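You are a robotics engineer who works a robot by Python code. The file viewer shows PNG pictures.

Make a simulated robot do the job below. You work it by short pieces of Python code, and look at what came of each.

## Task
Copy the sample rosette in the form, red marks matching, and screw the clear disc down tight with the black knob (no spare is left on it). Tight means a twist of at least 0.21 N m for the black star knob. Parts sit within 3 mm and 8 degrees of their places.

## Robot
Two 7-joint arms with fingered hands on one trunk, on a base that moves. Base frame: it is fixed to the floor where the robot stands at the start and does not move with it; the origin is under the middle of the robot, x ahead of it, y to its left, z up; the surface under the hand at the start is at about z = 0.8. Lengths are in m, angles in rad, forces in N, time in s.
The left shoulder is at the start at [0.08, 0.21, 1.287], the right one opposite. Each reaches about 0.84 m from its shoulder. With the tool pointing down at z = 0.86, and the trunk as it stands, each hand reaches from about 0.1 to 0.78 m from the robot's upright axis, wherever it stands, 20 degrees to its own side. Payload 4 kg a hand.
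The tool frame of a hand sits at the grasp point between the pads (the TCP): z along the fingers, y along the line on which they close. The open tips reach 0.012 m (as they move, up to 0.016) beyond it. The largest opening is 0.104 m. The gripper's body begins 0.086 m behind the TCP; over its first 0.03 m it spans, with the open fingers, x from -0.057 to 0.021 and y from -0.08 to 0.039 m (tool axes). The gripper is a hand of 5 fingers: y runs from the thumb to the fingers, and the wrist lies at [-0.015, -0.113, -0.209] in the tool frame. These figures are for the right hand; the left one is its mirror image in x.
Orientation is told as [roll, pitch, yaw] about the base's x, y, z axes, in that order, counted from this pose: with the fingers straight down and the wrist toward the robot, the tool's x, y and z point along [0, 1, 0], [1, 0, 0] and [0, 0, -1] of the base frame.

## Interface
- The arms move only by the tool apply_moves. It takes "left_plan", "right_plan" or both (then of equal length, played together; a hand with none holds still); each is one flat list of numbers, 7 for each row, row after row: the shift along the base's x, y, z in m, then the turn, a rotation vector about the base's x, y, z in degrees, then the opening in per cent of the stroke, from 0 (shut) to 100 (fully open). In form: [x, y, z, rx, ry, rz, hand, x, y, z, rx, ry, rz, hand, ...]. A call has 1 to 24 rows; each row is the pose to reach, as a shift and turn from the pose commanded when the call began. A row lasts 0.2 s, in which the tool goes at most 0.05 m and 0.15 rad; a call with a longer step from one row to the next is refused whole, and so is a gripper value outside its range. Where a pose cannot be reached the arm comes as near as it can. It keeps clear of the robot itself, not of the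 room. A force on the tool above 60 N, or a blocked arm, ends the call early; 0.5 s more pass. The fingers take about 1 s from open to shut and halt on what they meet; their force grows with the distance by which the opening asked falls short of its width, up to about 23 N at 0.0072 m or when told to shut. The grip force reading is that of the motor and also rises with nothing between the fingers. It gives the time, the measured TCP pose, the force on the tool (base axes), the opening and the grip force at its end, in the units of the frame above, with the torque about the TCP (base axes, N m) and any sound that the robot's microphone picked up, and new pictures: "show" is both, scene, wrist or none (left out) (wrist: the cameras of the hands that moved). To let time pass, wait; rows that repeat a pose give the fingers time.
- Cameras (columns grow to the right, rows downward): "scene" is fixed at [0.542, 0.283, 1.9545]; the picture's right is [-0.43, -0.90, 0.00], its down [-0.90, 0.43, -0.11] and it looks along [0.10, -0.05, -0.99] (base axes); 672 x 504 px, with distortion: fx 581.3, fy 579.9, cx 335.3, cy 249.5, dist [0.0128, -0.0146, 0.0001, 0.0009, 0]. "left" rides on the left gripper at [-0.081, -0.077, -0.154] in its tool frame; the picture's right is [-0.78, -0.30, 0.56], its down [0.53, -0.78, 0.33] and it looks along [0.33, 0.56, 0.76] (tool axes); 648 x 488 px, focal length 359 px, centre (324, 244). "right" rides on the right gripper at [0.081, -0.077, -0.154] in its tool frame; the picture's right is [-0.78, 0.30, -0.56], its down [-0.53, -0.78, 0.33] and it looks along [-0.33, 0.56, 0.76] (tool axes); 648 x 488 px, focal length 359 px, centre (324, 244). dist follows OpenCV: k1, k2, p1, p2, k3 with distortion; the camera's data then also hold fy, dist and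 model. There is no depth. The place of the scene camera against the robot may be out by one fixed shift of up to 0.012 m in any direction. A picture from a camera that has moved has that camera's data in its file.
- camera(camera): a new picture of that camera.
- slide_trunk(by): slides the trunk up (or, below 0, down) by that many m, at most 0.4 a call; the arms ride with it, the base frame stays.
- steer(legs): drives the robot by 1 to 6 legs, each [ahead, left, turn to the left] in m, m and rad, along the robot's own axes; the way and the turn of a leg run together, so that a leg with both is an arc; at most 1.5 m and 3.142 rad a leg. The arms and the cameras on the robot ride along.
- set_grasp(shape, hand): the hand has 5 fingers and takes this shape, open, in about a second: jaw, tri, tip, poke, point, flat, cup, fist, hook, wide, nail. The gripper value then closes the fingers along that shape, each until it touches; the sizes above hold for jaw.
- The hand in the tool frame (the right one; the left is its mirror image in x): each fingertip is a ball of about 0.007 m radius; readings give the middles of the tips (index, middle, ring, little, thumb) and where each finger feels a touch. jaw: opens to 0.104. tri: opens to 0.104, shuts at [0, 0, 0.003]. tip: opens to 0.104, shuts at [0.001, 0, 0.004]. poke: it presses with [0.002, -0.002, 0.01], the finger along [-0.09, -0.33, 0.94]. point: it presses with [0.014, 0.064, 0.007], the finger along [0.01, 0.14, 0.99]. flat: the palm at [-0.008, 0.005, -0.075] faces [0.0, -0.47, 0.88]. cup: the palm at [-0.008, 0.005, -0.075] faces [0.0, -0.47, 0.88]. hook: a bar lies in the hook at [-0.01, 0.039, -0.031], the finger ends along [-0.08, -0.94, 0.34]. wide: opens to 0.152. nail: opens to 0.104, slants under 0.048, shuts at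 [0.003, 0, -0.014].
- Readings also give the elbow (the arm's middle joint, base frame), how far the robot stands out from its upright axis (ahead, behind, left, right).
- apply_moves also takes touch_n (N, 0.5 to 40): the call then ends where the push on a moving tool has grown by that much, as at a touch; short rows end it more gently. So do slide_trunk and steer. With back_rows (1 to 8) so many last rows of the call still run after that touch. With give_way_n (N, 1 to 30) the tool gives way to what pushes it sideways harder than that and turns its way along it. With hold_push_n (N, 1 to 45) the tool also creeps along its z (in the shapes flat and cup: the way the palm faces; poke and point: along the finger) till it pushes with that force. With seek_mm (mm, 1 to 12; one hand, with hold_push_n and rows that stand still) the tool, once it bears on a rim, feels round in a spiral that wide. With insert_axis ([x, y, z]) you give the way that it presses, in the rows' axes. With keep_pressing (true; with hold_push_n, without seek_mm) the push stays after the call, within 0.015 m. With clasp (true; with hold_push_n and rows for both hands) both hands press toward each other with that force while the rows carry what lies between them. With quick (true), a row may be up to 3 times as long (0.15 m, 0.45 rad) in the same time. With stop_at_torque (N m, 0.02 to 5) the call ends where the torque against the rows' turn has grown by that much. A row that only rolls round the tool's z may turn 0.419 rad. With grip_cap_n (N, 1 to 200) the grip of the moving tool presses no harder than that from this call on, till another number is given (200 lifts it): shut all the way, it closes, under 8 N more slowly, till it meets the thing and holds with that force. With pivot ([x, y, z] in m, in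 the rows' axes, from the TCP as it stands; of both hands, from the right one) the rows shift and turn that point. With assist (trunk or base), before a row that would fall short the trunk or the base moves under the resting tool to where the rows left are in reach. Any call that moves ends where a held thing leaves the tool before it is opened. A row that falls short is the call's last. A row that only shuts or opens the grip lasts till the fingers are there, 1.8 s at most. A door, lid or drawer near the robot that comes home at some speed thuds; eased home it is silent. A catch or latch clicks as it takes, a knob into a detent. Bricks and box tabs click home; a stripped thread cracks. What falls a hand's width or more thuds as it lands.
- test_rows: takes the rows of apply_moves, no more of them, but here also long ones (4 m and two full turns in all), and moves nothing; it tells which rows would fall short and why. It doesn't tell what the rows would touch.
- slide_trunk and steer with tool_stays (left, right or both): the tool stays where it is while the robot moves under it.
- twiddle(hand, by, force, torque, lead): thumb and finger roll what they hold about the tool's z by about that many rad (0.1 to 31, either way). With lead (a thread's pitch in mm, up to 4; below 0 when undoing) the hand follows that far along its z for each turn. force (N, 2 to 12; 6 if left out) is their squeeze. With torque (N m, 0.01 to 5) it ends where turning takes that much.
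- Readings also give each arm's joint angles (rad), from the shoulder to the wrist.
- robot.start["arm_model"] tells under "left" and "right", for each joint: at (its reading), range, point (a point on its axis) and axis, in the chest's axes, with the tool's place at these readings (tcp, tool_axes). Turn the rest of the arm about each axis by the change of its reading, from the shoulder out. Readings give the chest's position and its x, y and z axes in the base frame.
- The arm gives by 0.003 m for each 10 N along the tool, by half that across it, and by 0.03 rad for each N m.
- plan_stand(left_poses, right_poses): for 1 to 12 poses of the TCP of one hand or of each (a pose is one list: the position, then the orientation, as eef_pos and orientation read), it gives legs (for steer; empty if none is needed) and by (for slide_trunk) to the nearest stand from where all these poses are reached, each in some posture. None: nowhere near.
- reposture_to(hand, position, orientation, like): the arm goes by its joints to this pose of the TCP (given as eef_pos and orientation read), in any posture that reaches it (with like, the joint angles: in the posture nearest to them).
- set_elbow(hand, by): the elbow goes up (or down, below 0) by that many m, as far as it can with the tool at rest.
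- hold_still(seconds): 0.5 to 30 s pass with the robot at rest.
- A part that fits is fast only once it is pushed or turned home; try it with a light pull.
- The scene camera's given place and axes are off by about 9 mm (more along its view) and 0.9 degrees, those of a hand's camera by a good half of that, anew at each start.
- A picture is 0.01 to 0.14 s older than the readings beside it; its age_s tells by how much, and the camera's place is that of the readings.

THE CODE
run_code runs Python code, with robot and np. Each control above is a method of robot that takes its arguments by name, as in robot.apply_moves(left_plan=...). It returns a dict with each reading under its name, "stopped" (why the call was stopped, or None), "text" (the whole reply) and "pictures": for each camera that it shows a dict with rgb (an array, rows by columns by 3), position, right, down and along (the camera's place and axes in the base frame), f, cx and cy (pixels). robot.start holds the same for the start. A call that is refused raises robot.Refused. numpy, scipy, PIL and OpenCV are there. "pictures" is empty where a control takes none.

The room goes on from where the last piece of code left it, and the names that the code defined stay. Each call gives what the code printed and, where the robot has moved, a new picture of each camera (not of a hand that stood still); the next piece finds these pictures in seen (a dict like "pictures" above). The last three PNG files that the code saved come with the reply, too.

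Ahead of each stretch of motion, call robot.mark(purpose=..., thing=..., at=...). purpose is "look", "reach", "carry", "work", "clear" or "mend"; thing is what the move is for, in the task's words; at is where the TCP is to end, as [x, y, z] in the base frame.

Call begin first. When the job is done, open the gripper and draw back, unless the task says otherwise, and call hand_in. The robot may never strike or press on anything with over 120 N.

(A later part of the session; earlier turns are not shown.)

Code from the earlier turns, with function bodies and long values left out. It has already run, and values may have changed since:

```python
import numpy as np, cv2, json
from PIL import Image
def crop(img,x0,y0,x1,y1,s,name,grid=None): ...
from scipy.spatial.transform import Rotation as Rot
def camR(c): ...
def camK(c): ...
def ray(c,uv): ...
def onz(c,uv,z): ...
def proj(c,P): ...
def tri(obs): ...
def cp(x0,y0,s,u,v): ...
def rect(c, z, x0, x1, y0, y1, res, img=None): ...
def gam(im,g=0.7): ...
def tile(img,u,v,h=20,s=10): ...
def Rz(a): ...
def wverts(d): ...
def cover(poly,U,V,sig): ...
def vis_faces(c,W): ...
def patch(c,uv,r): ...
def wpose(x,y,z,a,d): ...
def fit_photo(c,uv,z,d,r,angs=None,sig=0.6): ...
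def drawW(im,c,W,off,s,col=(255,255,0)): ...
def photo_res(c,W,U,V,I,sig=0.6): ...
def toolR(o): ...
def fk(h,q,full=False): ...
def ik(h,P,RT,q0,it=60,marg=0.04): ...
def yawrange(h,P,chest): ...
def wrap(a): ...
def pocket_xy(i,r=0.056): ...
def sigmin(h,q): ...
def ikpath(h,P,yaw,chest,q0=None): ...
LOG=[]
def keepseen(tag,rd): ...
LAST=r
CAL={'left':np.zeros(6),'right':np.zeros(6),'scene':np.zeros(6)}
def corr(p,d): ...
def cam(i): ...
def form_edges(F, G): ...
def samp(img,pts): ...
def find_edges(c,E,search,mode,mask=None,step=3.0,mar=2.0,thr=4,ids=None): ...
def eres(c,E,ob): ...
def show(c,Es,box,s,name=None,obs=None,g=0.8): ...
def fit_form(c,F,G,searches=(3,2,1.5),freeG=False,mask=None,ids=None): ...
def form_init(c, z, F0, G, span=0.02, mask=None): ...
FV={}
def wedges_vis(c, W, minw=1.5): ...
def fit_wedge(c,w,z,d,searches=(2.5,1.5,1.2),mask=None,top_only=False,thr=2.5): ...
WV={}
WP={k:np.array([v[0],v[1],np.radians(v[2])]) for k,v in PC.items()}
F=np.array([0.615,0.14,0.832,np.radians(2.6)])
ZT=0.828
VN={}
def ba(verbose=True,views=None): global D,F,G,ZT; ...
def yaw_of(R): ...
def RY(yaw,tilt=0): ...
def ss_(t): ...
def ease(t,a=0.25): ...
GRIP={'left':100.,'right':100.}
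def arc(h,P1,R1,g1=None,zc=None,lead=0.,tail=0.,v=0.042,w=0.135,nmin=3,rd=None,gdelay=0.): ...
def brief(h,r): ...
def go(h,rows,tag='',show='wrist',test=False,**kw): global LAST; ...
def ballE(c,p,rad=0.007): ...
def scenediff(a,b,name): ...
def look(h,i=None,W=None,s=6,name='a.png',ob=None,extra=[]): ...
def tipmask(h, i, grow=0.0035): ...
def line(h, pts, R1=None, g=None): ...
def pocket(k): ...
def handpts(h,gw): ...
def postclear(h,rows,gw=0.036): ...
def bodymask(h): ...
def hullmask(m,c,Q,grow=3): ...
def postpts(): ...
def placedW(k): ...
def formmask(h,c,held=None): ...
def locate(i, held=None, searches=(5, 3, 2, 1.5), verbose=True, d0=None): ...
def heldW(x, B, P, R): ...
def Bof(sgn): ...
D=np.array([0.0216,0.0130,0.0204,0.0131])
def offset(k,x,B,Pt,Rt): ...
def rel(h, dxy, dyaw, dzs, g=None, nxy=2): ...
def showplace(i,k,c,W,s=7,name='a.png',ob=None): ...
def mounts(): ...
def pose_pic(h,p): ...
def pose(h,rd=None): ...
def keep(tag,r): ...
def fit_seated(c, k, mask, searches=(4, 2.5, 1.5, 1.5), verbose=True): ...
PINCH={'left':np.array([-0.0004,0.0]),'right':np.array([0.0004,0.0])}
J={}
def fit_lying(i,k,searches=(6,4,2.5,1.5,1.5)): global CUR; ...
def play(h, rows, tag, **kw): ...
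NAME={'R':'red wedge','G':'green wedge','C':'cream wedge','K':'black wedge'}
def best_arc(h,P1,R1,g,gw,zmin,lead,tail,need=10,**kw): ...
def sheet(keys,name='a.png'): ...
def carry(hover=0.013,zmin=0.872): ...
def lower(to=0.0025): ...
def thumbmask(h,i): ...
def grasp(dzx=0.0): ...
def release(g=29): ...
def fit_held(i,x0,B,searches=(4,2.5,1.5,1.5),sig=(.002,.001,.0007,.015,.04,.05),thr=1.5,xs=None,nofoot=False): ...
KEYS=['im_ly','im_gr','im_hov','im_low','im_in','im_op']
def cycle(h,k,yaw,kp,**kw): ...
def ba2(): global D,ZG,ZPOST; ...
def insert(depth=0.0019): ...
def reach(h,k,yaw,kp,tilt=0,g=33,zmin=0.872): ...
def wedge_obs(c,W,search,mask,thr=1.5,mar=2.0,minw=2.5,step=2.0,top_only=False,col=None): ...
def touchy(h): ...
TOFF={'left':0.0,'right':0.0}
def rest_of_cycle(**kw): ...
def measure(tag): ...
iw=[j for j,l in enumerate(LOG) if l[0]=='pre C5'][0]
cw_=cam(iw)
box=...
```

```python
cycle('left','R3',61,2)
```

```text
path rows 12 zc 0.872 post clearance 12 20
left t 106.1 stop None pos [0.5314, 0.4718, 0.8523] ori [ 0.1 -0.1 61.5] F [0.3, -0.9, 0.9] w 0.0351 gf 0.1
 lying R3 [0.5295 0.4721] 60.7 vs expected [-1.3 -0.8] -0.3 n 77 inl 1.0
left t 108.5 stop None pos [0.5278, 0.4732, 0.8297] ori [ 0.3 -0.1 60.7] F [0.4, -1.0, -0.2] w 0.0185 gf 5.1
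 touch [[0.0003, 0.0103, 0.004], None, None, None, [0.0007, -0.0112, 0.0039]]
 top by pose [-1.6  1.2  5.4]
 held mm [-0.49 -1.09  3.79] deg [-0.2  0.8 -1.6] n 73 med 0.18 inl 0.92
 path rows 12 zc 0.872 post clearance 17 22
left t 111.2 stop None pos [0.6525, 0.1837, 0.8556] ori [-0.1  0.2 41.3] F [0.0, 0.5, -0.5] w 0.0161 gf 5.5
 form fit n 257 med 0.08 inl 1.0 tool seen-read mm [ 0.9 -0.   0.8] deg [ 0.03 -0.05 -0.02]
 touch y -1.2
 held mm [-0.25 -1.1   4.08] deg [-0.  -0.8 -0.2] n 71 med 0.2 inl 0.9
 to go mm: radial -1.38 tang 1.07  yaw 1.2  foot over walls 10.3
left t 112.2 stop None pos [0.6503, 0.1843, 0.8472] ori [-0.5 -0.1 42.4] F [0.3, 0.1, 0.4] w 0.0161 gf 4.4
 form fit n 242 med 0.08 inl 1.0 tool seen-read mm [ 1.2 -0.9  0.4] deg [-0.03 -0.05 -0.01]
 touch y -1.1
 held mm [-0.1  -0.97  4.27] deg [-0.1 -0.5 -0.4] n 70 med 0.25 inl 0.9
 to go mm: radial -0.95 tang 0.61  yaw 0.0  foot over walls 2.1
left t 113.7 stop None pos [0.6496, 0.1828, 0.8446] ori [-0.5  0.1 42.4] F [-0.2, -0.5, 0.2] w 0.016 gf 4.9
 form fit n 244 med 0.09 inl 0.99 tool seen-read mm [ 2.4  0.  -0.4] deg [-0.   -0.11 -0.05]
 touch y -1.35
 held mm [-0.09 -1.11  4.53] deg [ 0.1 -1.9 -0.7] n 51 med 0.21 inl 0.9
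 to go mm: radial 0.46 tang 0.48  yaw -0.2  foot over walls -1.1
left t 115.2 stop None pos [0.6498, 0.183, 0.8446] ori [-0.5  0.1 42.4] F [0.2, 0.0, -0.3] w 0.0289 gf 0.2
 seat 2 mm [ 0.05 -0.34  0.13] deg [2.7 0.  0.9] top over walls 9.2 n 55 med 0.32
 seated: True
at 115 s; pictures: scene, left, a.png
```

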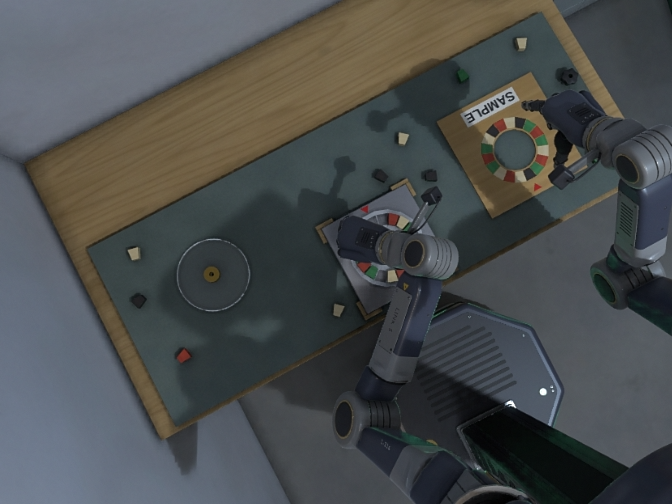

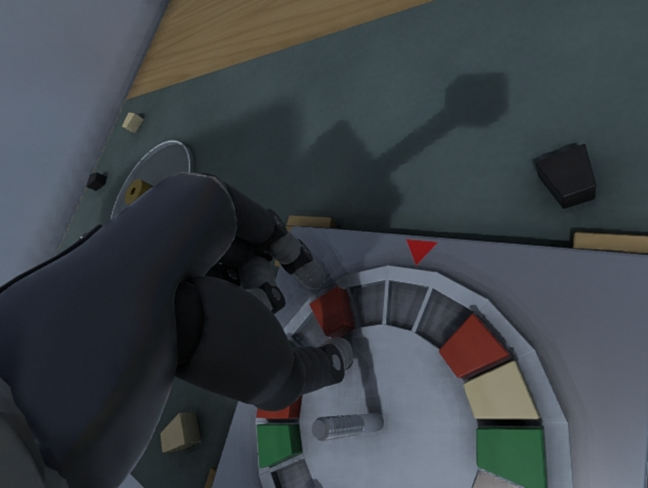

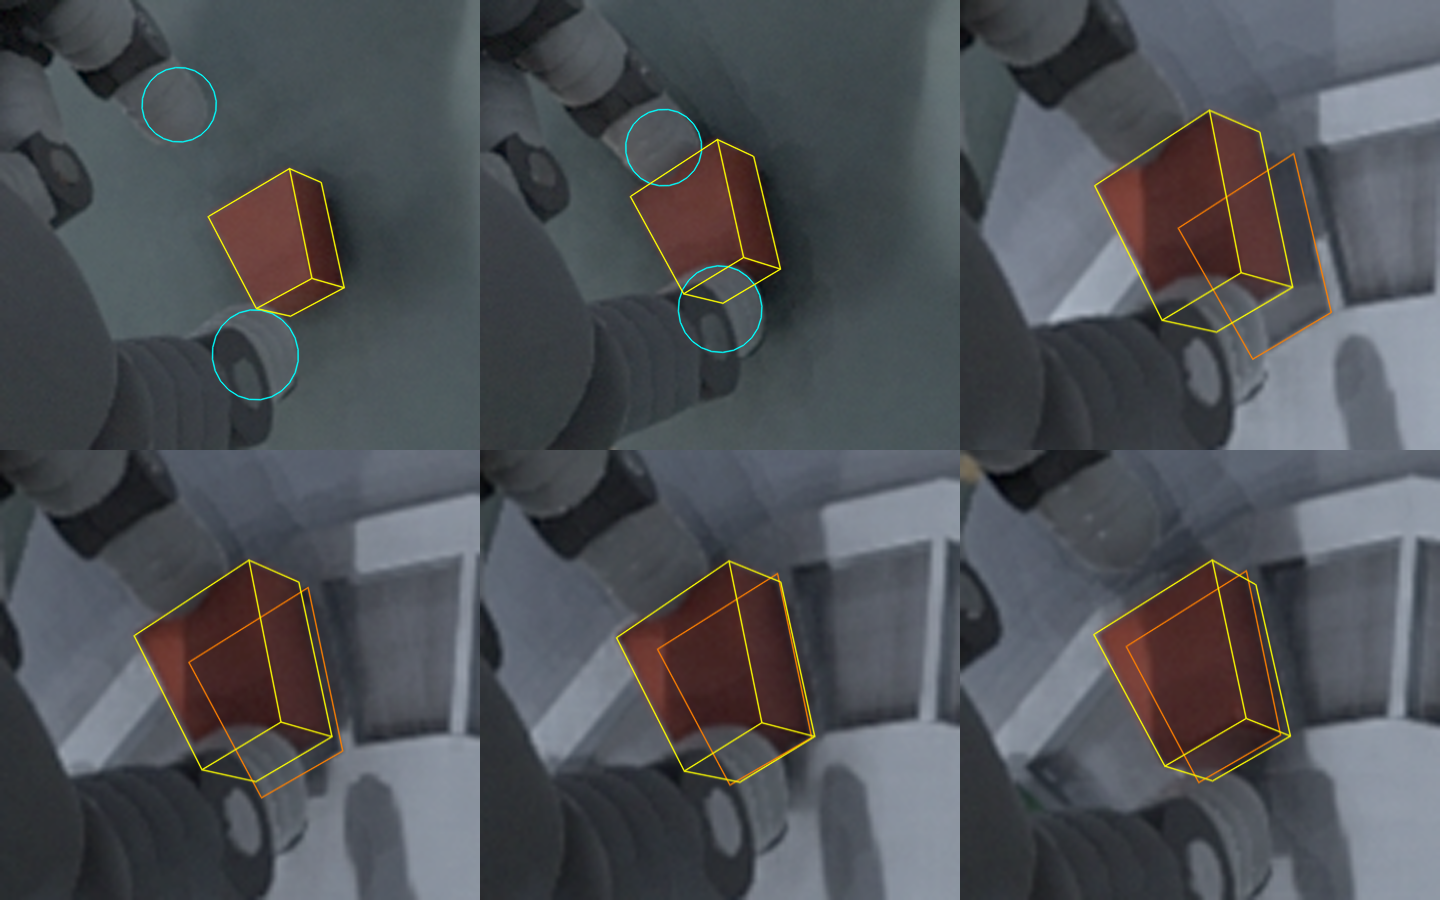

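```python
CMD={}
def meas_pos(h): return 0.6*pose(h)[0]+0.4*np.array(LAST[h+'_eef_pos'])
_,Pt_,_,_,_=locate(len(LOG)-1,placedW(2)); CMD['left']=[0.6*Pt_+0.4*meas_pos('left'),2]
def go(h,rows,tag='',show='wrist',test=False,**kw):
    global LAST
    rows=np.array(rows,float); pl=[float(round(x,5)) for x in rows.ravel()]
    if test:
        t=robot.test_rows(**{h+'_plan':pl}); print('test:',t['text'][:600]); return t
    r=robot.apply_moves(**{h+'_plan':pl},**({'show':show} if show else {}),**kw)
    LAST=r; GRIP[h]=rows[-1,6]; keep(tag,r); brief(h,r); m=meas_pos(h)
    if r['stopped'] or h not in CMD or 'hold_push_n' in kw or 'give_way_n' in kw: CMD[h]=[m,1]
    else:
        p,n=CMD[h]; p=p+rows[-1,:3]; e=m-p
        if abs(e).max()>0.0045: print(' off the commanded pose by',np.round(e*1e3,1)); CMD[h]=[m,1]
        else: n=min(n+1,6); CMD[h]=[p+e/n,n]
        J.setdefault('dev',[]).append(np.round(e*1e3,1))
    return r
def zbest(h): return 0.65*CMD[h][0][2]+0.35*meas_pos(h)[2]
def grasp(dzx=0.0):
    h,k,w,sgn=J['h'],J['k'],J['w'],J['sgn']; P,R=pose(h); R1=RY(np.degrees(w[2])+(0 if sgn>0 else 180),J['tilt'])
    zerr=CMD[h][0][2]-P[2]
    # the fit took the camera's height as read; move the wedge along the ray for the better height
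    c=cam(len(LOG)-1); v=np.r_[w[:2],ZT]-c['position']; wxy=w[:2]+v[:2]*(zbest(h)-P[2])/(-v[2])
    tgt=np.r_[wxy,ZT-0.0015+dzx-zerr]-R1@np.r_[PINCH[h],0.0035]
    pts=[[*(P[:2]+(tgt[:2]-P[:2])*min(1,f*2.2)),P[2]+(tgt[2]-P[2])*f] for f in(0.3,0.7,0.93,1,1)]
    r=go(h,line(h,pts,R1,g=[J['g']]*4+[0]),'grip '+k,grip_cap_n=J.get('cap',5)); assert not r['stopped']
    tc=r.get(h+'_touch'); print(' touch',tc)
    i=len(LOG)-1; Pg,Rg=pose(h); t=np.radians(J['tilt']); J['B']=Rot.from_rotvec([0,-t,0]).as_matrix()@Bof(sgn)
    top=Rg.T@(np.r_[wxy,ZT]-np.r_[Pg[:2],zbest(h)]); ty=touchy(h)
    J['x0']=np.r_[top[0],0 if ty is None else ty+TOFF[h],top[2],0,0,0]; print(' top by pose',np.round(top*1e3,1))
    J['x'],ob=fit_held(i,J['x0'],J['B'],sig=(.002,.0007,.0007,.015,.035,.05)); J['im_gr']=look(h,i,heldW(J['x'],J['B'],Pg,Rg),s=3,name=None)
    assert tc and tc[0] and tc[4] and 0.018<tc[0][1]-tc[4][1]<0.026
def cmdfix(h): return pose(h)[0]-CMD[h][0] if h in CMD else np.zeros(3)
def carry(hover=0.014,zmin=0.872):
    h,k,kp,x,B=J['h'],J['k'],J['kp'],J['x'],J['B']; xy,a=pocket(kp)
    R1=RY(a+(0 if J['sgn']>0 else 180),J['tilt']); W=heldW(x,B,np.zeros(3),R1); ax=W[4]+W[5]-W[6]-W[7]
    R1=Rz(np.radians(wrap(a-np.degrees(np.arctan2(ax[1],ax[0])))))@R1; P1=np.r_[xy,F[2]+hover]-heldW(x,B,np.zeros(3),R1)[4:].mean(0)
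    robot.mark(purpose='carry',thing=NAME[k[0]],at=[float(P1[0]),float(P1[1]),float(P1[2]-hover-0.002)])
    r=play(h,best_arc(h,P1+cmdfix(h),R1,0,0.02,zmin,1,1.5),'hover '+k); assert not r['stopped']
    measure('hov')
def rest_of_cycle(**kw):
    try:
        assert J['w'] is not None; grasp(0.0001); assert J['q']>0.7
        carry(**kw); assert J['q']>0.7
        lower(); assert J['q']>0.7
        if insert(): release()
    finally: sheet(KEYS); print(np.array(J.get('dev',[])).tolist())
cycle('left','R4',106,13)
```

```text
form fit n 237 med 0.08 inl 1.0 tool seen-read mm [ 2.4  0.  -0.4] deg [-0.02 -0.1  -0.03]
 path rows 15 zc 0.872 post clearance 7 19
left t 119.4 stop None pos [0.5898, 0.5901, 0.8528] ori [  0.4  -0.2 105.9] F [0.0, -0.2, 0.5] w 0.0315 gf 0.1
 lying R4 [0.589  0.5856] -75.1 vs expected [-1.1 -1.1] -1.0 n 69 inl 1.0
left t 121.8 stop None pos [0.5892, 0.5858, 0.8259] ori [  0.2   0.2 104.9] F [0.0, -0.6, -0.6] w 0.0192 gf 4.8
 touch [[0.0005, 0.0097, 0.0045], None, None, None, [-0.0002, -0.0113, 0.0019]]
 top by pose [-1.8  0.3  1.9]
 held mm [-0.88 -0.47  1.37] deg [ 0.2 -1.1 -0.1] n 67 med 0.22 inl 0.91
 path rows 17 zc 0.912 post clearance 19 22
left t 126.5 stop None pos [0.6014, 0.0881, 0.8546] ori [-0.1 -0.2 82.7] F [-0.2, 0.0, -0.2] w 0.0182 gf 4.9
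 form fit n 167 med 0.12 inl 1.0 tool seen-read mm [ 1.3  0.2 -0.1] deg [-0.09 -0.04 -0.14]
 touch y -0.8
 held mm [-1.51 -0.29  1.77] deg [-0.1  0.2  0.4] n 75 med 0.21 inl 0.91
 to go mm: radial 0.31 tang -2.68  yaw 0.6  foot over walls 12.8
left t 127.5 stop None pos [0.5996, 0.0894, 0.844] ori [ 0.  -0.2 83.3] F [0.5, 0.2, 0.6] w 0.0182 gf 5.4
 form fit n 172 med 0.12 inl 1.0 tool seen-read mm [ 1.9  0.1 -0.4] deg [-0.06 -0.05 -0.12]
 touch y -0.8
 held mm [-1.68 -0.1   1.78] deg [ 0.3  1.1 -1.2] n 51 med 0.17 inl 0.88
 to go mm: radial 1.20 tang -0.10  yaw -1.5  foot over walls 2.0
left t 128.6 stop None pos [0.5985, 0.0877, 0.8418] ori [-0.5 -0.1 81.6] F [0.4, 0.1, 1.1] w 0.0182 gf 4.4
 form fit n 163 med 0.13 inl 1.0 tool seen-read mm [ 2.   0.3 -1.2] deg [-0.14 -0.03 -0.15]
 touch y -0.35
 held mm [-1.67  0.17  1.69] deg [ 0.7  2.3 -1.7] n 54 med 0.23 inl 0.87
 to go mm: radial -1.05 tang 0.29  yaw -0.5  foot over walls -0.1
[[-1.3, 2.3, 0.2], [-1.1, 0.8, -0.4], [0.4, -0.1, -0.8], [0.5, 1.1, -1.0], [-0.1, -0.1, 1.4]]
at 129 s; pictures: scene, left, a.png
```

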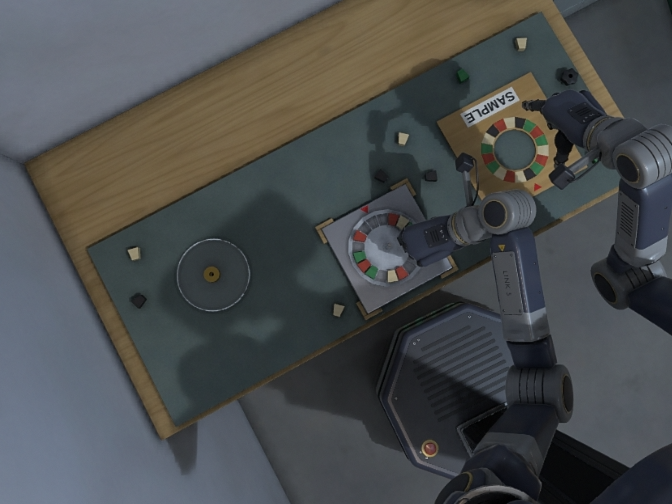

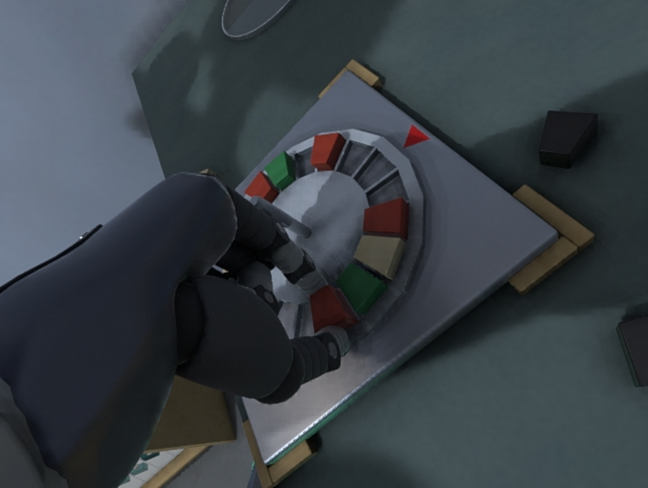

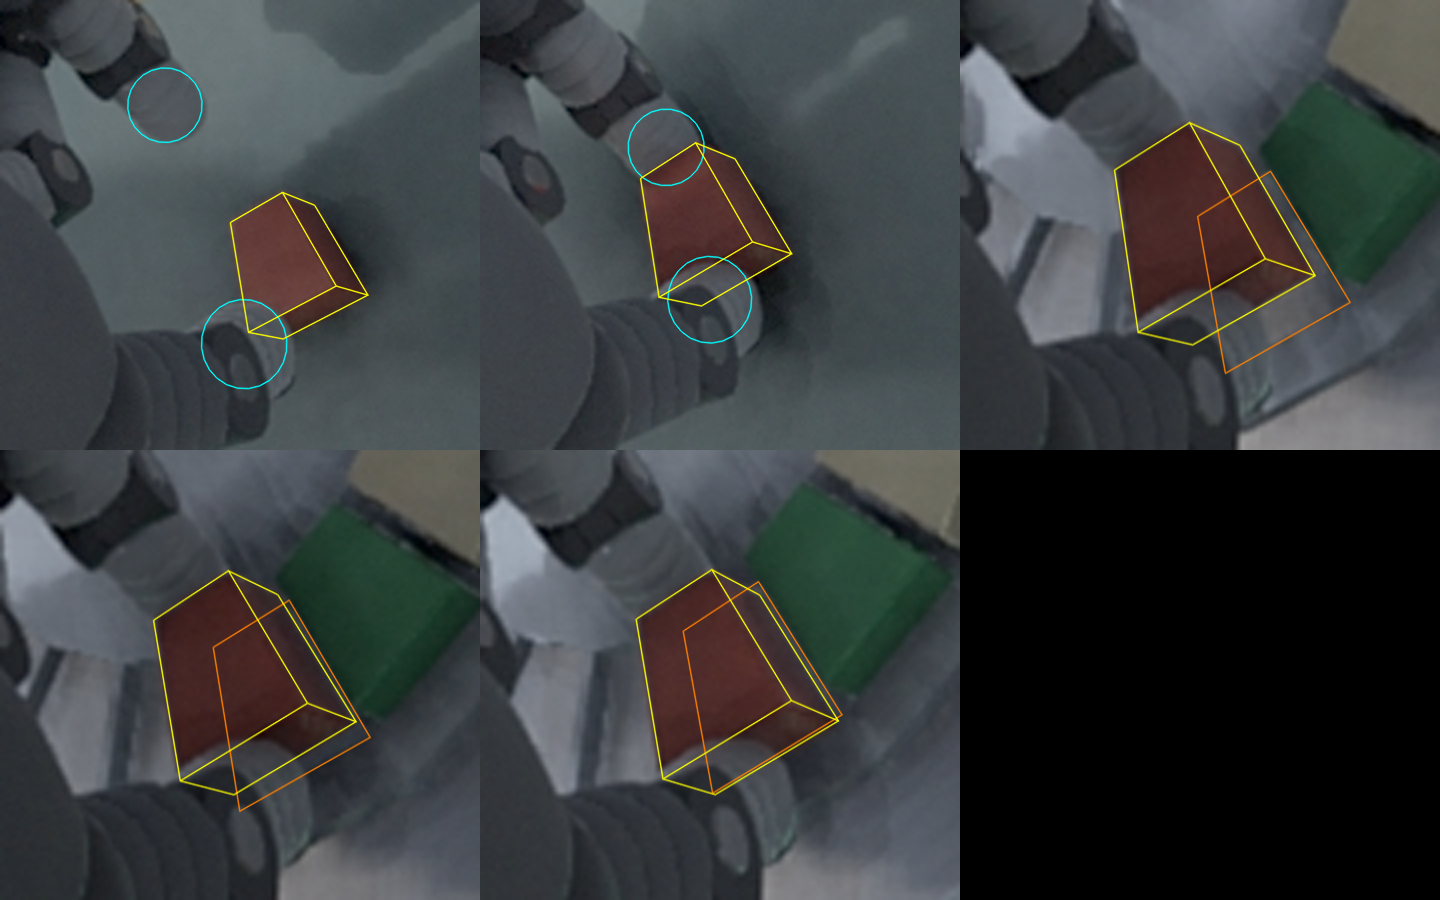

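```python
dxy,dyaw,hz,bot=J['off']
r=go('left',[[*(dxy*0.5),0.0008,0,0,0,0],[*(dxy*0.85),0.0008,0,0,0,0],[*(dxy*0.85),-0.0008,0,0,0,0]],'in R4',touch_n=4); measure('in')
crop(gam(LOG[-1][2]['rgb'],0.6),285,265,385,365,9,'b.png'); sheet(KEYS)
```

```text
left t 129.5 stop None pos [0.6007, 0.0893, 0.8412] ori [-0.5 -0.1 81.6] F [-0.8, -0.1, 1.1] w 0.0183 gf 5.2
 form fit n 169 med 0.11 inl 1.0 tool seen-read mm [ 1.8 -0.3 -0.8] deg [-0.12 -0.   -0.18]
 touch y -0.45
 held mm [-1.41  0.1   1.65] deg [ 0.7  2.2 -1.4] n 53 med 0.1 inl 0.87
 to go mm: radial 0.13 tang -0.03  yaw -0.2  foot over walls -1.0
at 129 s; pictures: scene, b.png, a.png
```

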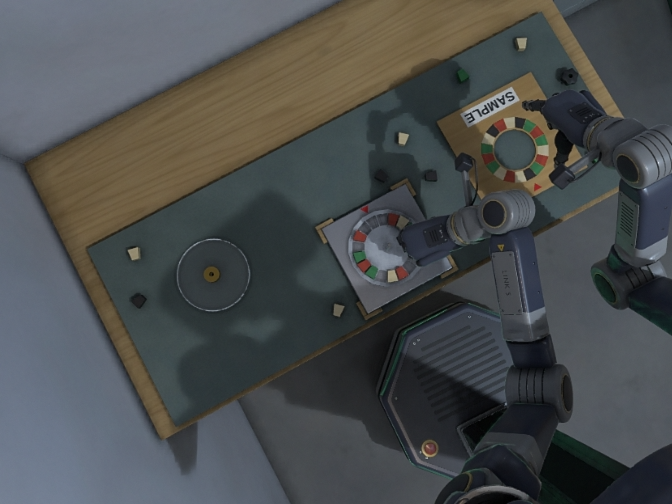

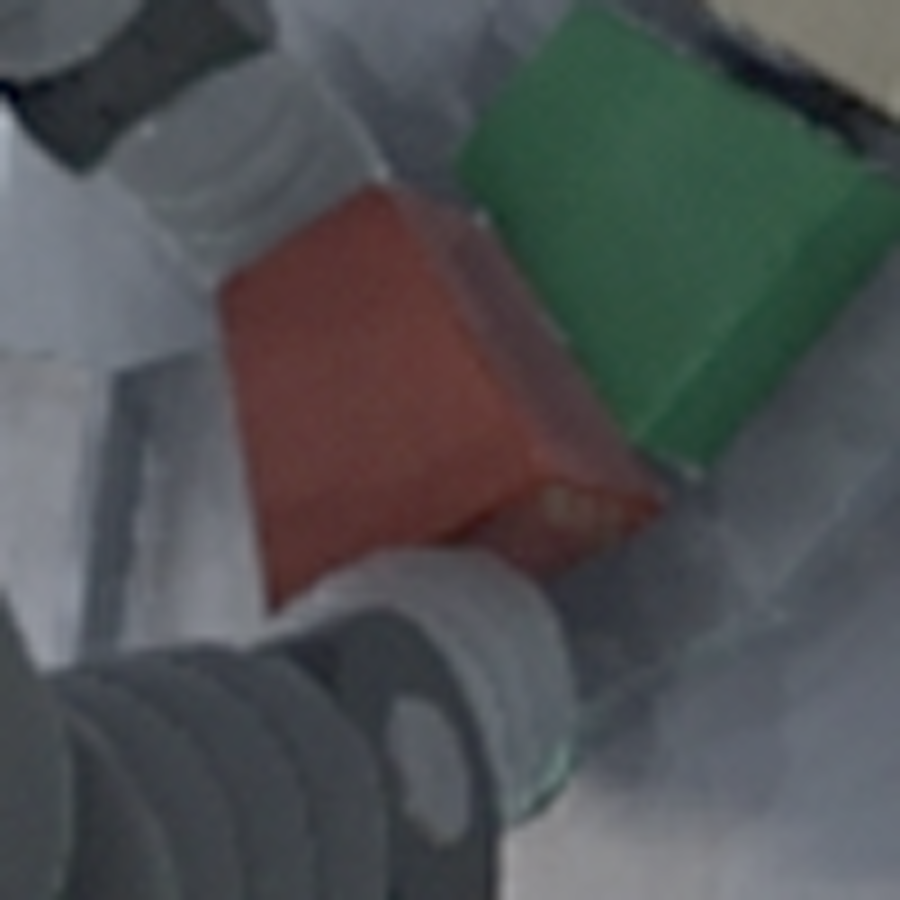

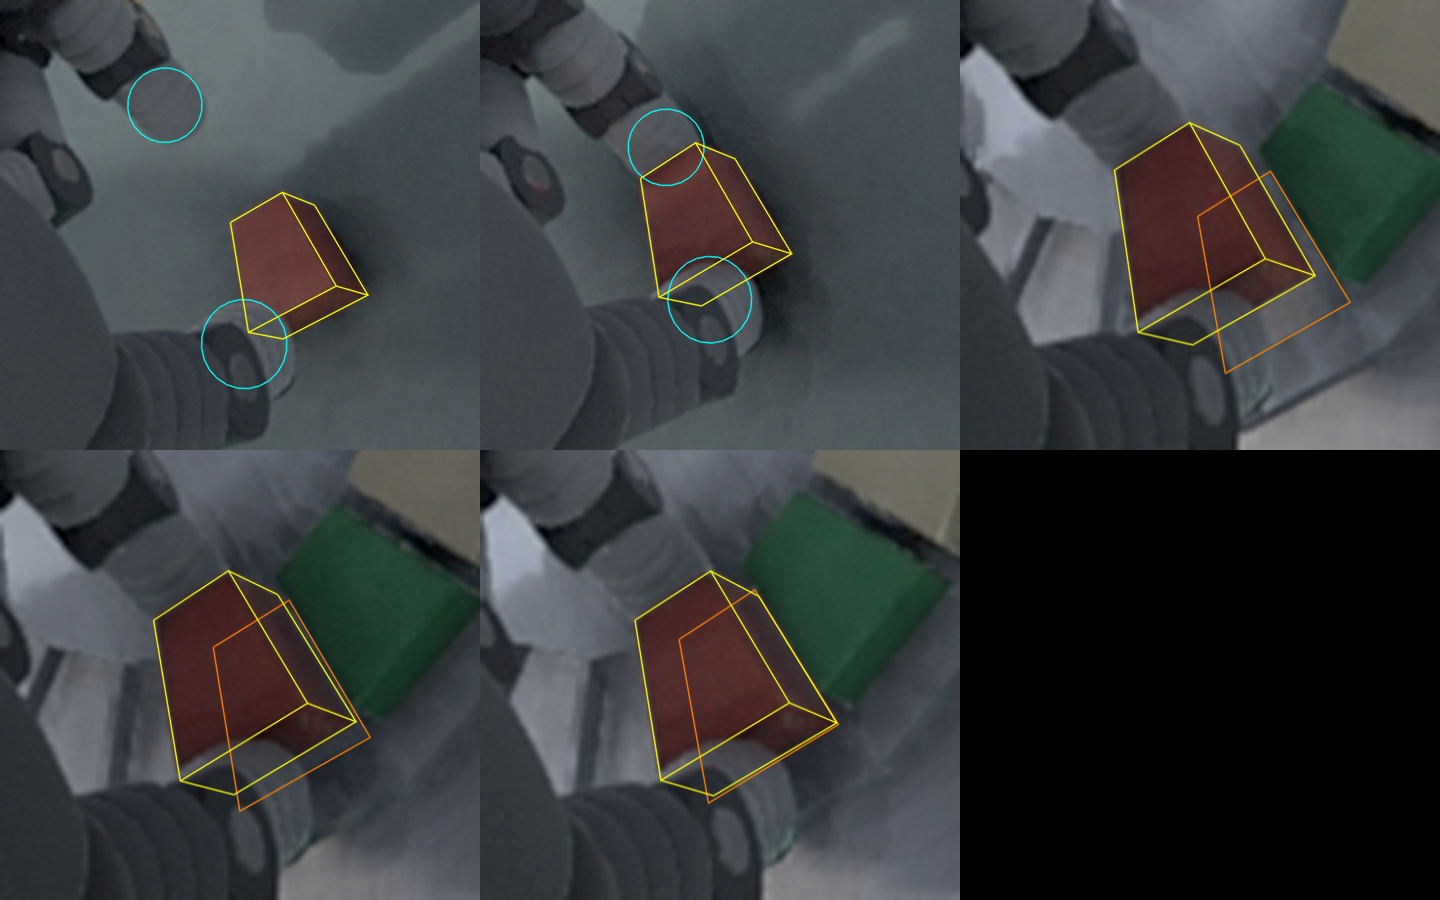

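```python
assert release(); sheet(KEYS)
for yw in (139,-41):
    rows=arc('left',[*WP['C4'][:2],0.853],RY(yw),33,zc=0.9,lead=1.3,tail=1,w=0.145,v=0.046); print(yw,len(rows)); t=go('left',rows[:24],test=True)
```

```text
left t 130.9 stop None pos [0.6007, 0.0889, 0.841] ori [-0.5 -0.1 81.6] F [0.4, -0.7, 0.5] w 0.0294 gf 0.0
 seat 13 mm [-0.17  0.08 -0.64] deg [ 1.8 -0.3  0.9] top over walls 8.5 n 60 med 0.15
 seated: True
139 12
test: every row is in reach
left fingertips at the last pose, as now bent (base frame): [[0.524, 0.297, 0.848], [0.538, 0.275, 0.908], [0.528, 0.26, 0.916], [0.522, 0.252, 0.921], [0.557, 0.268, 0.849]]
-41 22
test: every row is in reach
left fingertips at the last pose, as now bent (base frame): [[0.557, 0.268, 0.848], [0.544, 0.29, 0.908], [0.553, 0.304, 0.916], [0.56, 0.313, 0.921], [0.524, 0.297, 0.849]]
at 131 s; pictures: scene, left, a.png
```

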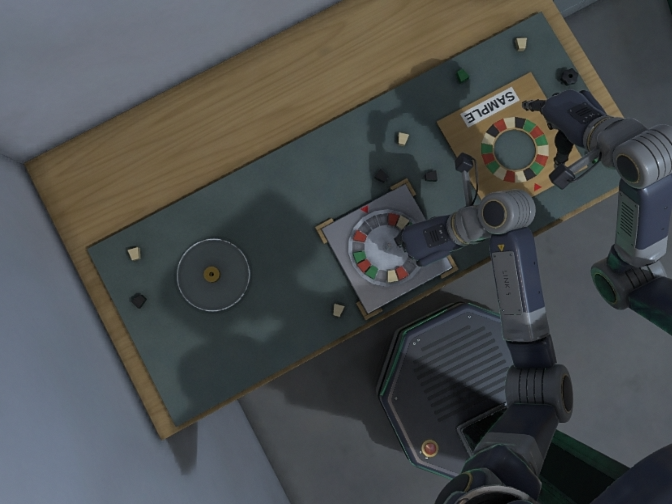

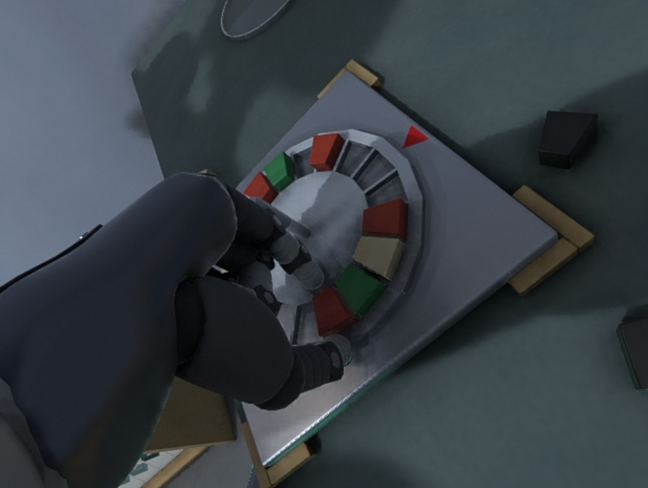

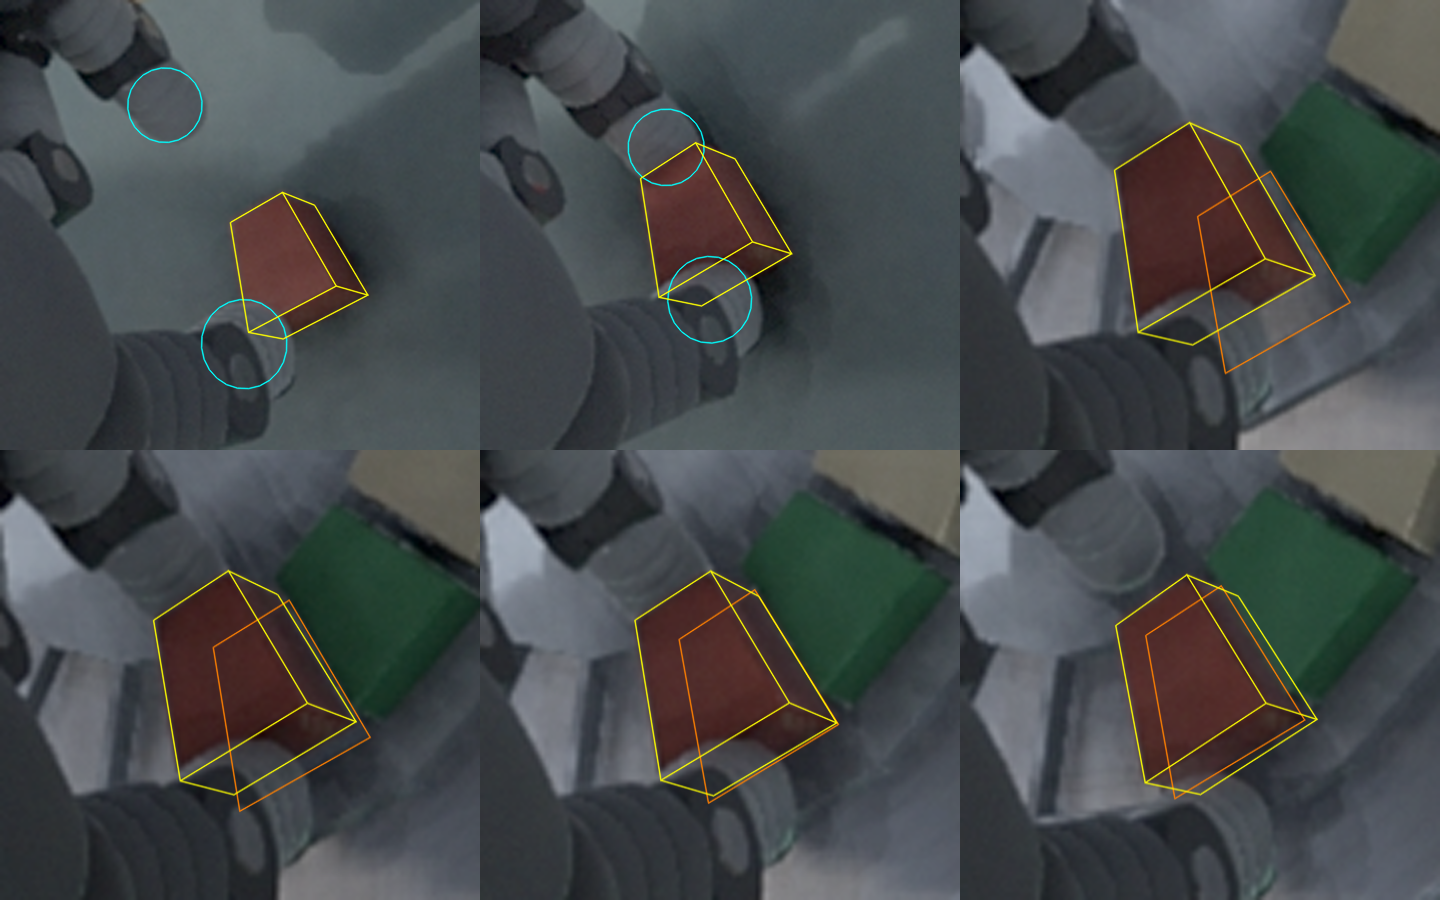

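```python
import time; t0=time.time()
ba2(); print(time.time()-t0)
for j in sorted(FV):
    if j and LOG[j][1]!='scene':
        p=LOG[j][2]; c0=cam(j); c1=corr(p,CAL[LOG[j][1]]+VN[j]); P_,R_=pose(LOG[j][1],LOG[j][3]); Q=camR(c1).T@camR(c0)
        print(j,LOG[j][0],round(yaw_of(R_)),np.round((c1['position']+Q@(P_-c0['position'])-P_)*1e3,1),np.round((c1['position']+Q@(P_-c0['position'])-LOG[j][3][LOG[j][1]+'_eef_pos'])*1e3,1),len(FV[j]))
```

```text
it 6 cost 866
left [  1.1  -1.5  -0.2 -12.1   8.    1.1] sd [0.2 0.2 0.3 0.6 0.5 0.7]
right [ 0.1 -0.7 -2.8  5.  -1.1  9.1] sd [1.4 1.3 0.8 2.7 2.9 2.2]
scene [-2.6  3.4  1.  -6.3  0.4 -0.5] sd [4.9 4.3 1.2 3.8 4.2 1.1]
F [0.6092 0.1423 0.8277] 2.74 sd [0.1 0.1 0.4 0.9] G [44.68 67.47  2.03 75.18] ZT 0.8251 D [21.74 13.11 20.55 13.23]
view noise [0.31 0.34 0.35 0.73 0.49 0.4 ]
2.962528705596924
2 start 0 [-1.1  0.5 -0.3] [ 0.8 -1.9 -0.3] 287
Traceback (most recent call last):
  File "code56", line 7, in <module>
    print(j,LOG[j][0],round(yaw_of(R_)),np.round((c1['position']+Q@(P_-c0['position'])-P_)*1e3,1),np.round((c1['position']+Q@(P_-c0['position'])-LOG[j][3][LOG[j][1]+'_eef_pos'])*1e3,1),len(FV[j]))
                                                                                                                                                 ~~~~~~~~~^^^^^^^^^^^^^^^^^^^^^^
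KeyError: 'left_eef_pos'
at 131 s; pictures: none, as the robot has not moved
```

```python
for j in sorted(FV):
    if j and LOG[j][1]!='scene' and LOG[j][1]+'_eef_pos' in LOG[j][3]:
        p=LOG[j][2]; c0=cam(j); c1=corr(p,CAL[LOG[j][1]]+VN[j]); P_,R_=pose(LOG[j][1],LOG[j][3]); Q=camR(c1).T@camR(c0)
        print(j,LOG[j][0],round(yaw_of(R_)),np.round((c1['position']+Q@(P_-c0['position'])-P_)*1e3,1),np.round((c1['position']+Q@(P_-c0['position'])-LOG[j][3][LOG[j][1]+'_eef_pos'])*1e3,1),len(FV[j]))
```

```text
2 start 0 [-1.1  0.5 -0.3] [ 0.8 -1.9 -0.3] 287
8 low 0 [-0.1 -0.2 -0.7] [ 0.4 -1.6 -0.4] 572
13 hover G4 -77 [ 0.3 -0.8  0.1] [-0.2 -1.5 -1.7] 535
14 low G4 -76 [-0.  -0.6 -0.1] [-0.5 -1.1 -1.2] 511
20 hover R1 -37 [-0.1  0.6  1.1] [ 0.2 -1.4  0.3] 466
21 low R1 -37 [ 0.   0.1 -0.2] [-0.4 -1.8  0.1] 464
26 hover G3 -95 [0.7 0.7 0.2] [-0.9  0.3  0. ] 389
27 low G3 -99 [-0.1 -0.5 -0. ] [-0.6 -1.   0.2] 396
33 hover R2 -77 [ 0.3  1.1 -0.2] [-0.8 -1.3  0.4] 387
34 low R2 -77 [0.  0.  0.2] [-1.7 -2.   0. ] 374
39 hover G5 -58 [0.2 0.5 0.8] [-0.8 -2.3  0.4] 350
40 low G5 -59 [ 0.1 -0.1  0.4] [-0.4 -1.9 -0.7] 340
45 hover C3 -56 [-0.6 -0.9 -0.8] [-0.4 -1.1 -1. ] 480
46 low C3 -56 [ 0.1 -0.1 -0. ] [-0.5 -0.8 -1. ] 484
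51 hover C5 -17 [-0.7 -0.5  0. ] [-0.2 -2.4 -1. ] 306
52 low C5 -18 [0.1 0.4 0.6] [-0.2 -2.   0. ] 301
57 hover R5 3 [ 0.5  0.1 -0.7] [-0.7 -1.8 -0.9] 322
58 low R5 3 [ 1.  -1.2 -0.3] [-0.5 -2.  -0.5] 311
63 hover R3 41 [-0.4  0.4  0.6] [-0.2 -1.2 -1.1] 257
64 low R3 42 [-0.1 -0.5  0.3] [ 1.2 -2.  -0.6] 242
69 hover R4 83 [-0.2  0.1 -0.2] [ 1.2 -0.7  0.3] 167
70 low R4 83 [ 0.3  0.  -0.3] [ 0.5 -1.   0.2] 172
at 131 s; pictures: none, as the robot has not moved
```

```python
def meas_pos(h): return 0.7*pose(h)[0]+0.3*(np.array(LAST[h+'_eef_pos'])+RB[h])
RB={'left':np.array([-0.0002,-0.0015,-0.0004]),'right':np.zeros(3)}
cycle('left','C4',139,11)
```

```text
path rows 12 zc 0.892 post clearance 9 9
left t 133.6 stop None pos [0.5398, 0.2837, 0.8518] ori [  0.2  -0.1 138.9] F [-0.2, 0.5, 0.3] w 0.0344 gf 0.0
 lying C4 [0.5419 0.2808] -40.6 vs expected [ 1.3 -0.2] 0.2 n 75 inl 0.81
left t 136.2 stop None pos [0.5423, 0.2808, 0.8279] ori [  0.3  -0.1 139.4] F [-0.2, -0.8, -0.9] w 0.0186 gf 5.1
 touch [[-0.0004, 0.0103, 0.0039], None, None, None, [-0.0001, -0.0109, 0.0026]]
 top by pose [-0.8  0.4  1.9]
 held mm [-1.22 -0.64  1.82] deg [ 0.3  0.5 -0.5] n 68 med 0.44 inl 0.71
 path rows 19 zc 0.872 post clearance 17 20
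left t 140.3 stop None pos [0.5672, 0.1074, 0.8565] ori [-0.3  0.3 42.4] F [-0.5, -0.6, 0.0] w 0.0188 gf 5.1
 form fit n 222 med 0.09 inl 1.0 tool seen-read mm [ 0.9 -0.4 -0.4] deg [-0.07  0.01 -0.01]
 touch y -1.6
 held mm [-0.93 -1.2   1.57] deg [-0.  -2.3  0. ] n 73 med 0.15 inl 0.95
 to go mm: radial -1.11 tang -0.44  yaw 0.4  foot over walls 14.5
left t 141.2 stop None pos [0.5686, 0.1079, 0.8457] ori [-0.3  0.3 42.4] F [0.2, 0.4, 0.4] w 0.0188 gf 4.7
 form fit n 208 med 0.1 inl 0.99 tool seen-read mm [ 1.7  0.1 -0.4] deg [-0.06 -0.03 -0.02]
 touch y -1.3
 held mm [-1.04 -1.01  1.41] deg [ 0.1 -1.3  0.2] n 72 med 0.16 inl 0.82
 to go mm: radial -0.64 tang -0.72  yaw 0.6  foot over walls 2.7
left t 142.3 stop None pos [0.5681, 0.107, 0.8416] ori [-0.2  0.3 43.2] F [-0.6, -1.2, 3.4] w 0.0177 gf 5.0
 form fit n 203 med 0.09 inl 1.0 tool seen-read mm [-0.2 -0.1 -0.6] deg [-0.04 -0.   -0.02]
 touch y -0.1
 held mm [-1.19 -1.37  1.54] deg [ 0.4 -0.7  1. ] n 50 med 0.25 inl 0.7
 to go mm: radial 0.19 tang 0.12  yaw 0.4  foot over walls -1.3
left t 143.8 stop None pos [0.5685, 0.107, 0.8413] ori [-0.3  0.2 43.2] F [-0.3, -1.3, 2.6] w 0.033 gf 0.0
 seat 11 mm [ 0.3  -0.03  0.03] deg [-3.6 -0.3  1.2] top over walls 9.1 n 61 med 0.15
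 seated: True
[[0.4, 0.8, -1.0], [1.1, 0.0, -0.5], [-1.1, 0.1, 0.3], [-1.3, -1.2, 0.6], [0.4, -1.1, 1.4], [0.7, -0.9, 0.8]]
at 144 s; pictures: scene, left, a.png
```

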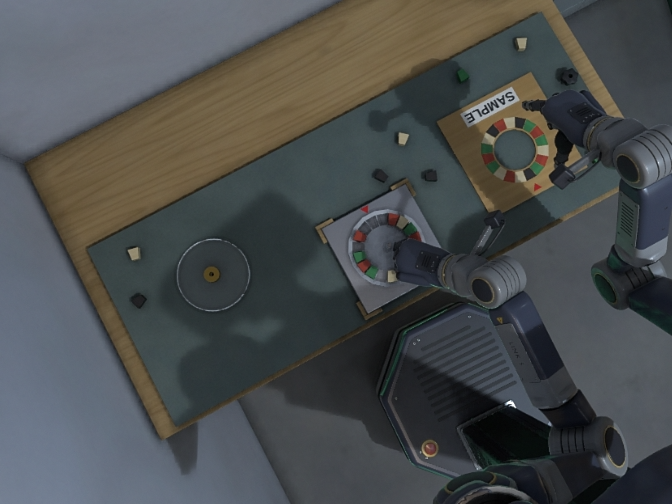

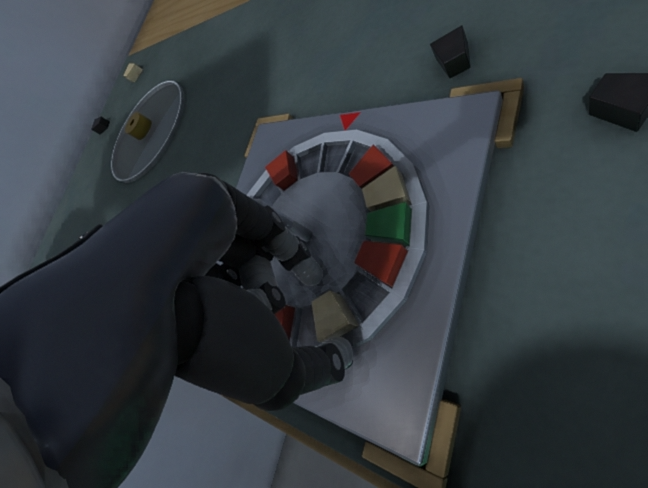

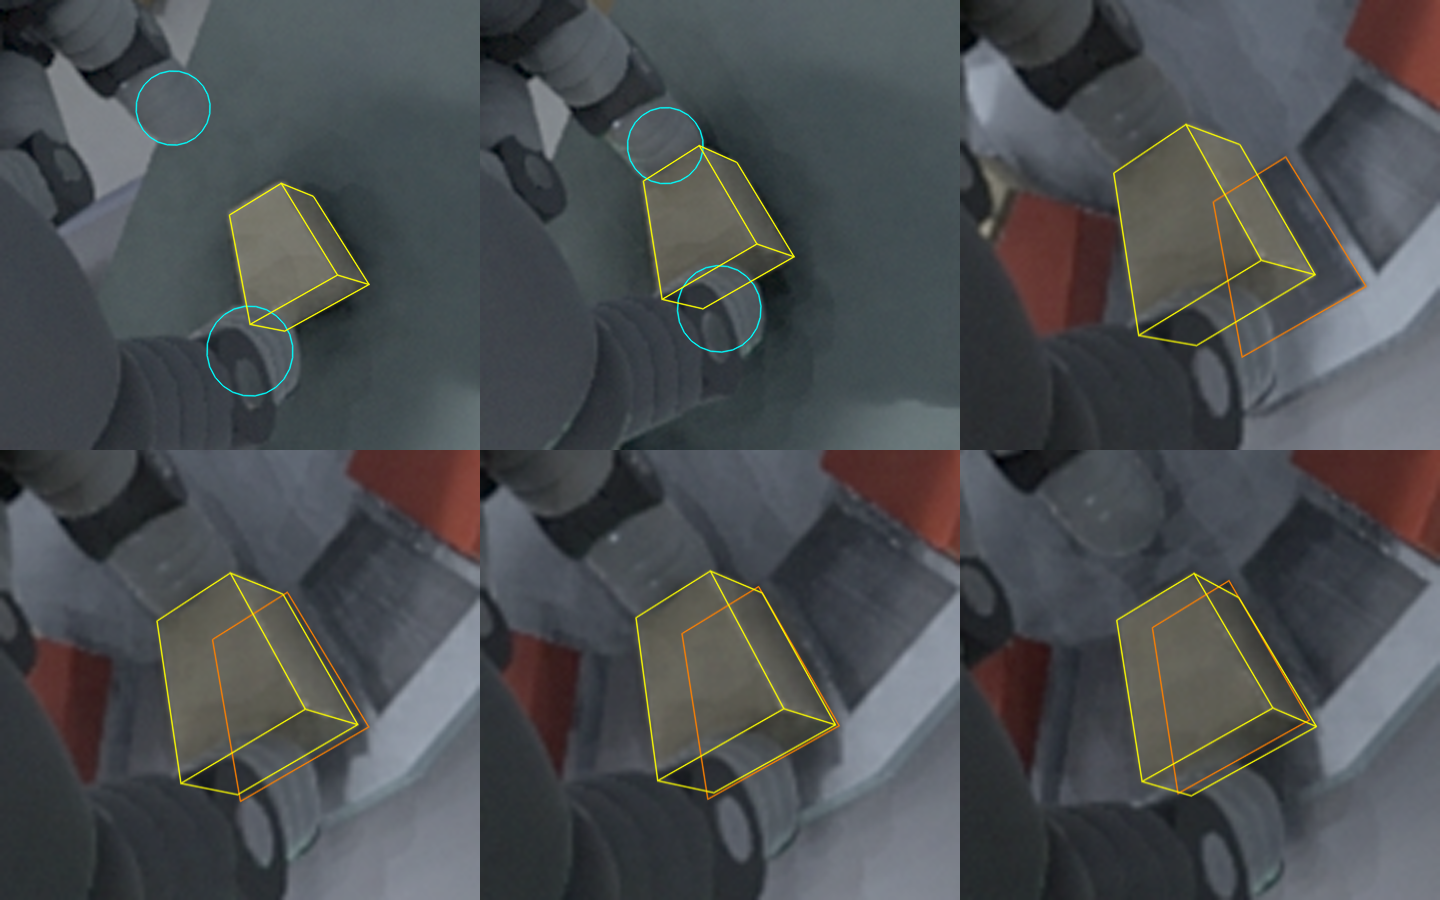

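```python
j=[j for j,l in enumerate(LOG) if l[0]=='open R3'][0]; j2=[j for j,l in enumerate(LOG) if l[0]=='open R4'][0]
print(tri([(cam(j),(573,232)),(cam(j2),(525,185))]))
def topview(c,z,cx,cy,half,res,circles=[],polys=[]):
    im=gam(rect(c,z,cx-half,cx+half,cy-half,cy+half,res),0.6).copy(); px=lambda p:(int(round((cy+half-p[1])/res)),int(round((cx+half-p[0])/res)))
    for p,r_ in circles: cv2.circle(im,px(p),int(r_/res),(0,255,255),1,cv2.LINE_AA)
    for q in polys: cv2.polylines(im,[np.array([px(p) for p in q])],True,(255,255,0),1,cv2.LINE_AA)
    return im
w=WP['K3']; u=np.array([np.cos(w[2]),np.sin(w[2])]); print(w)
ims=[topview(cam(k),0.824,0.73,0.08,0.05,0.0002,[(w[:2]-u*0.023,0.008),(w[:2]+u*0.023,0.007)],[wpose(w[0],w[1],ZT,w[2],D)[:4]]) for k in (j,j2,8)]
Image.fromarray(np.hstack(ims)).save('a.png')
```

```text
(array([0.71558953, 0.08157504, 0.81821119]), [array([-0.2, -1.2]), array([-0.6,  1.1])])
[0.74186221 0.08757431 0.47060264]
at 144 s; pictures: a.png
```

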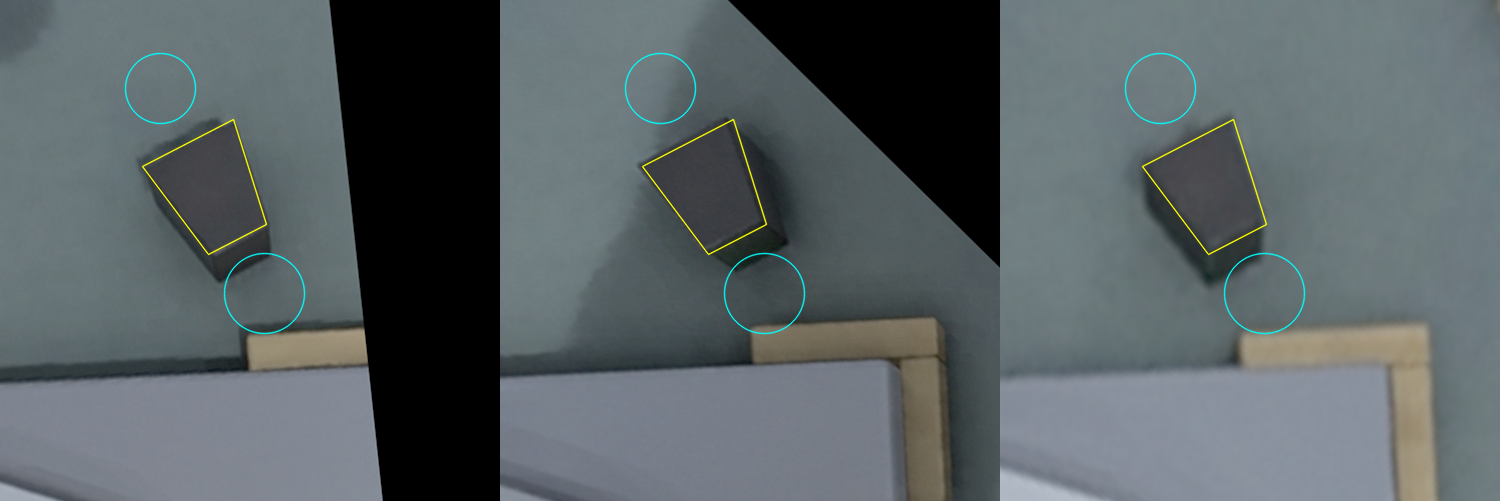

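```python
reach('left','K3',27,0,g=28); sheet(KEYS); print(LAST['left_fingertips']); _=look('left',W=wpose(*J['w'][:2],ZT,J['w'][2],D),name='b.png',ob=WV[len(LOG)-1,'K3'])
```

```text
path rows 8 zc 0.872 post clearance 6 10
left t 145.8 stop None pos [0.7407, 0.0896, 0.8508] ori [ 0.1  0.1 27.3] F [0.5, -0.1, -0.4] w 0.0313 gf 0.1
 lying K3 [0.741  0.0884] 28.5 vs expected [-0.8  0.8] 1.6 n 75 inl 0.97
[[-0.0011, 0.0216, 0.0045], [0.0092, -0.0042, -0.0469], [0.0251, -0.0069, -0.056], [0.036, -0.0078, -0.0627], [0.0, -0.023, 0.0026]]
at 146 s; pictures: scene, left, a.png, b.png
```

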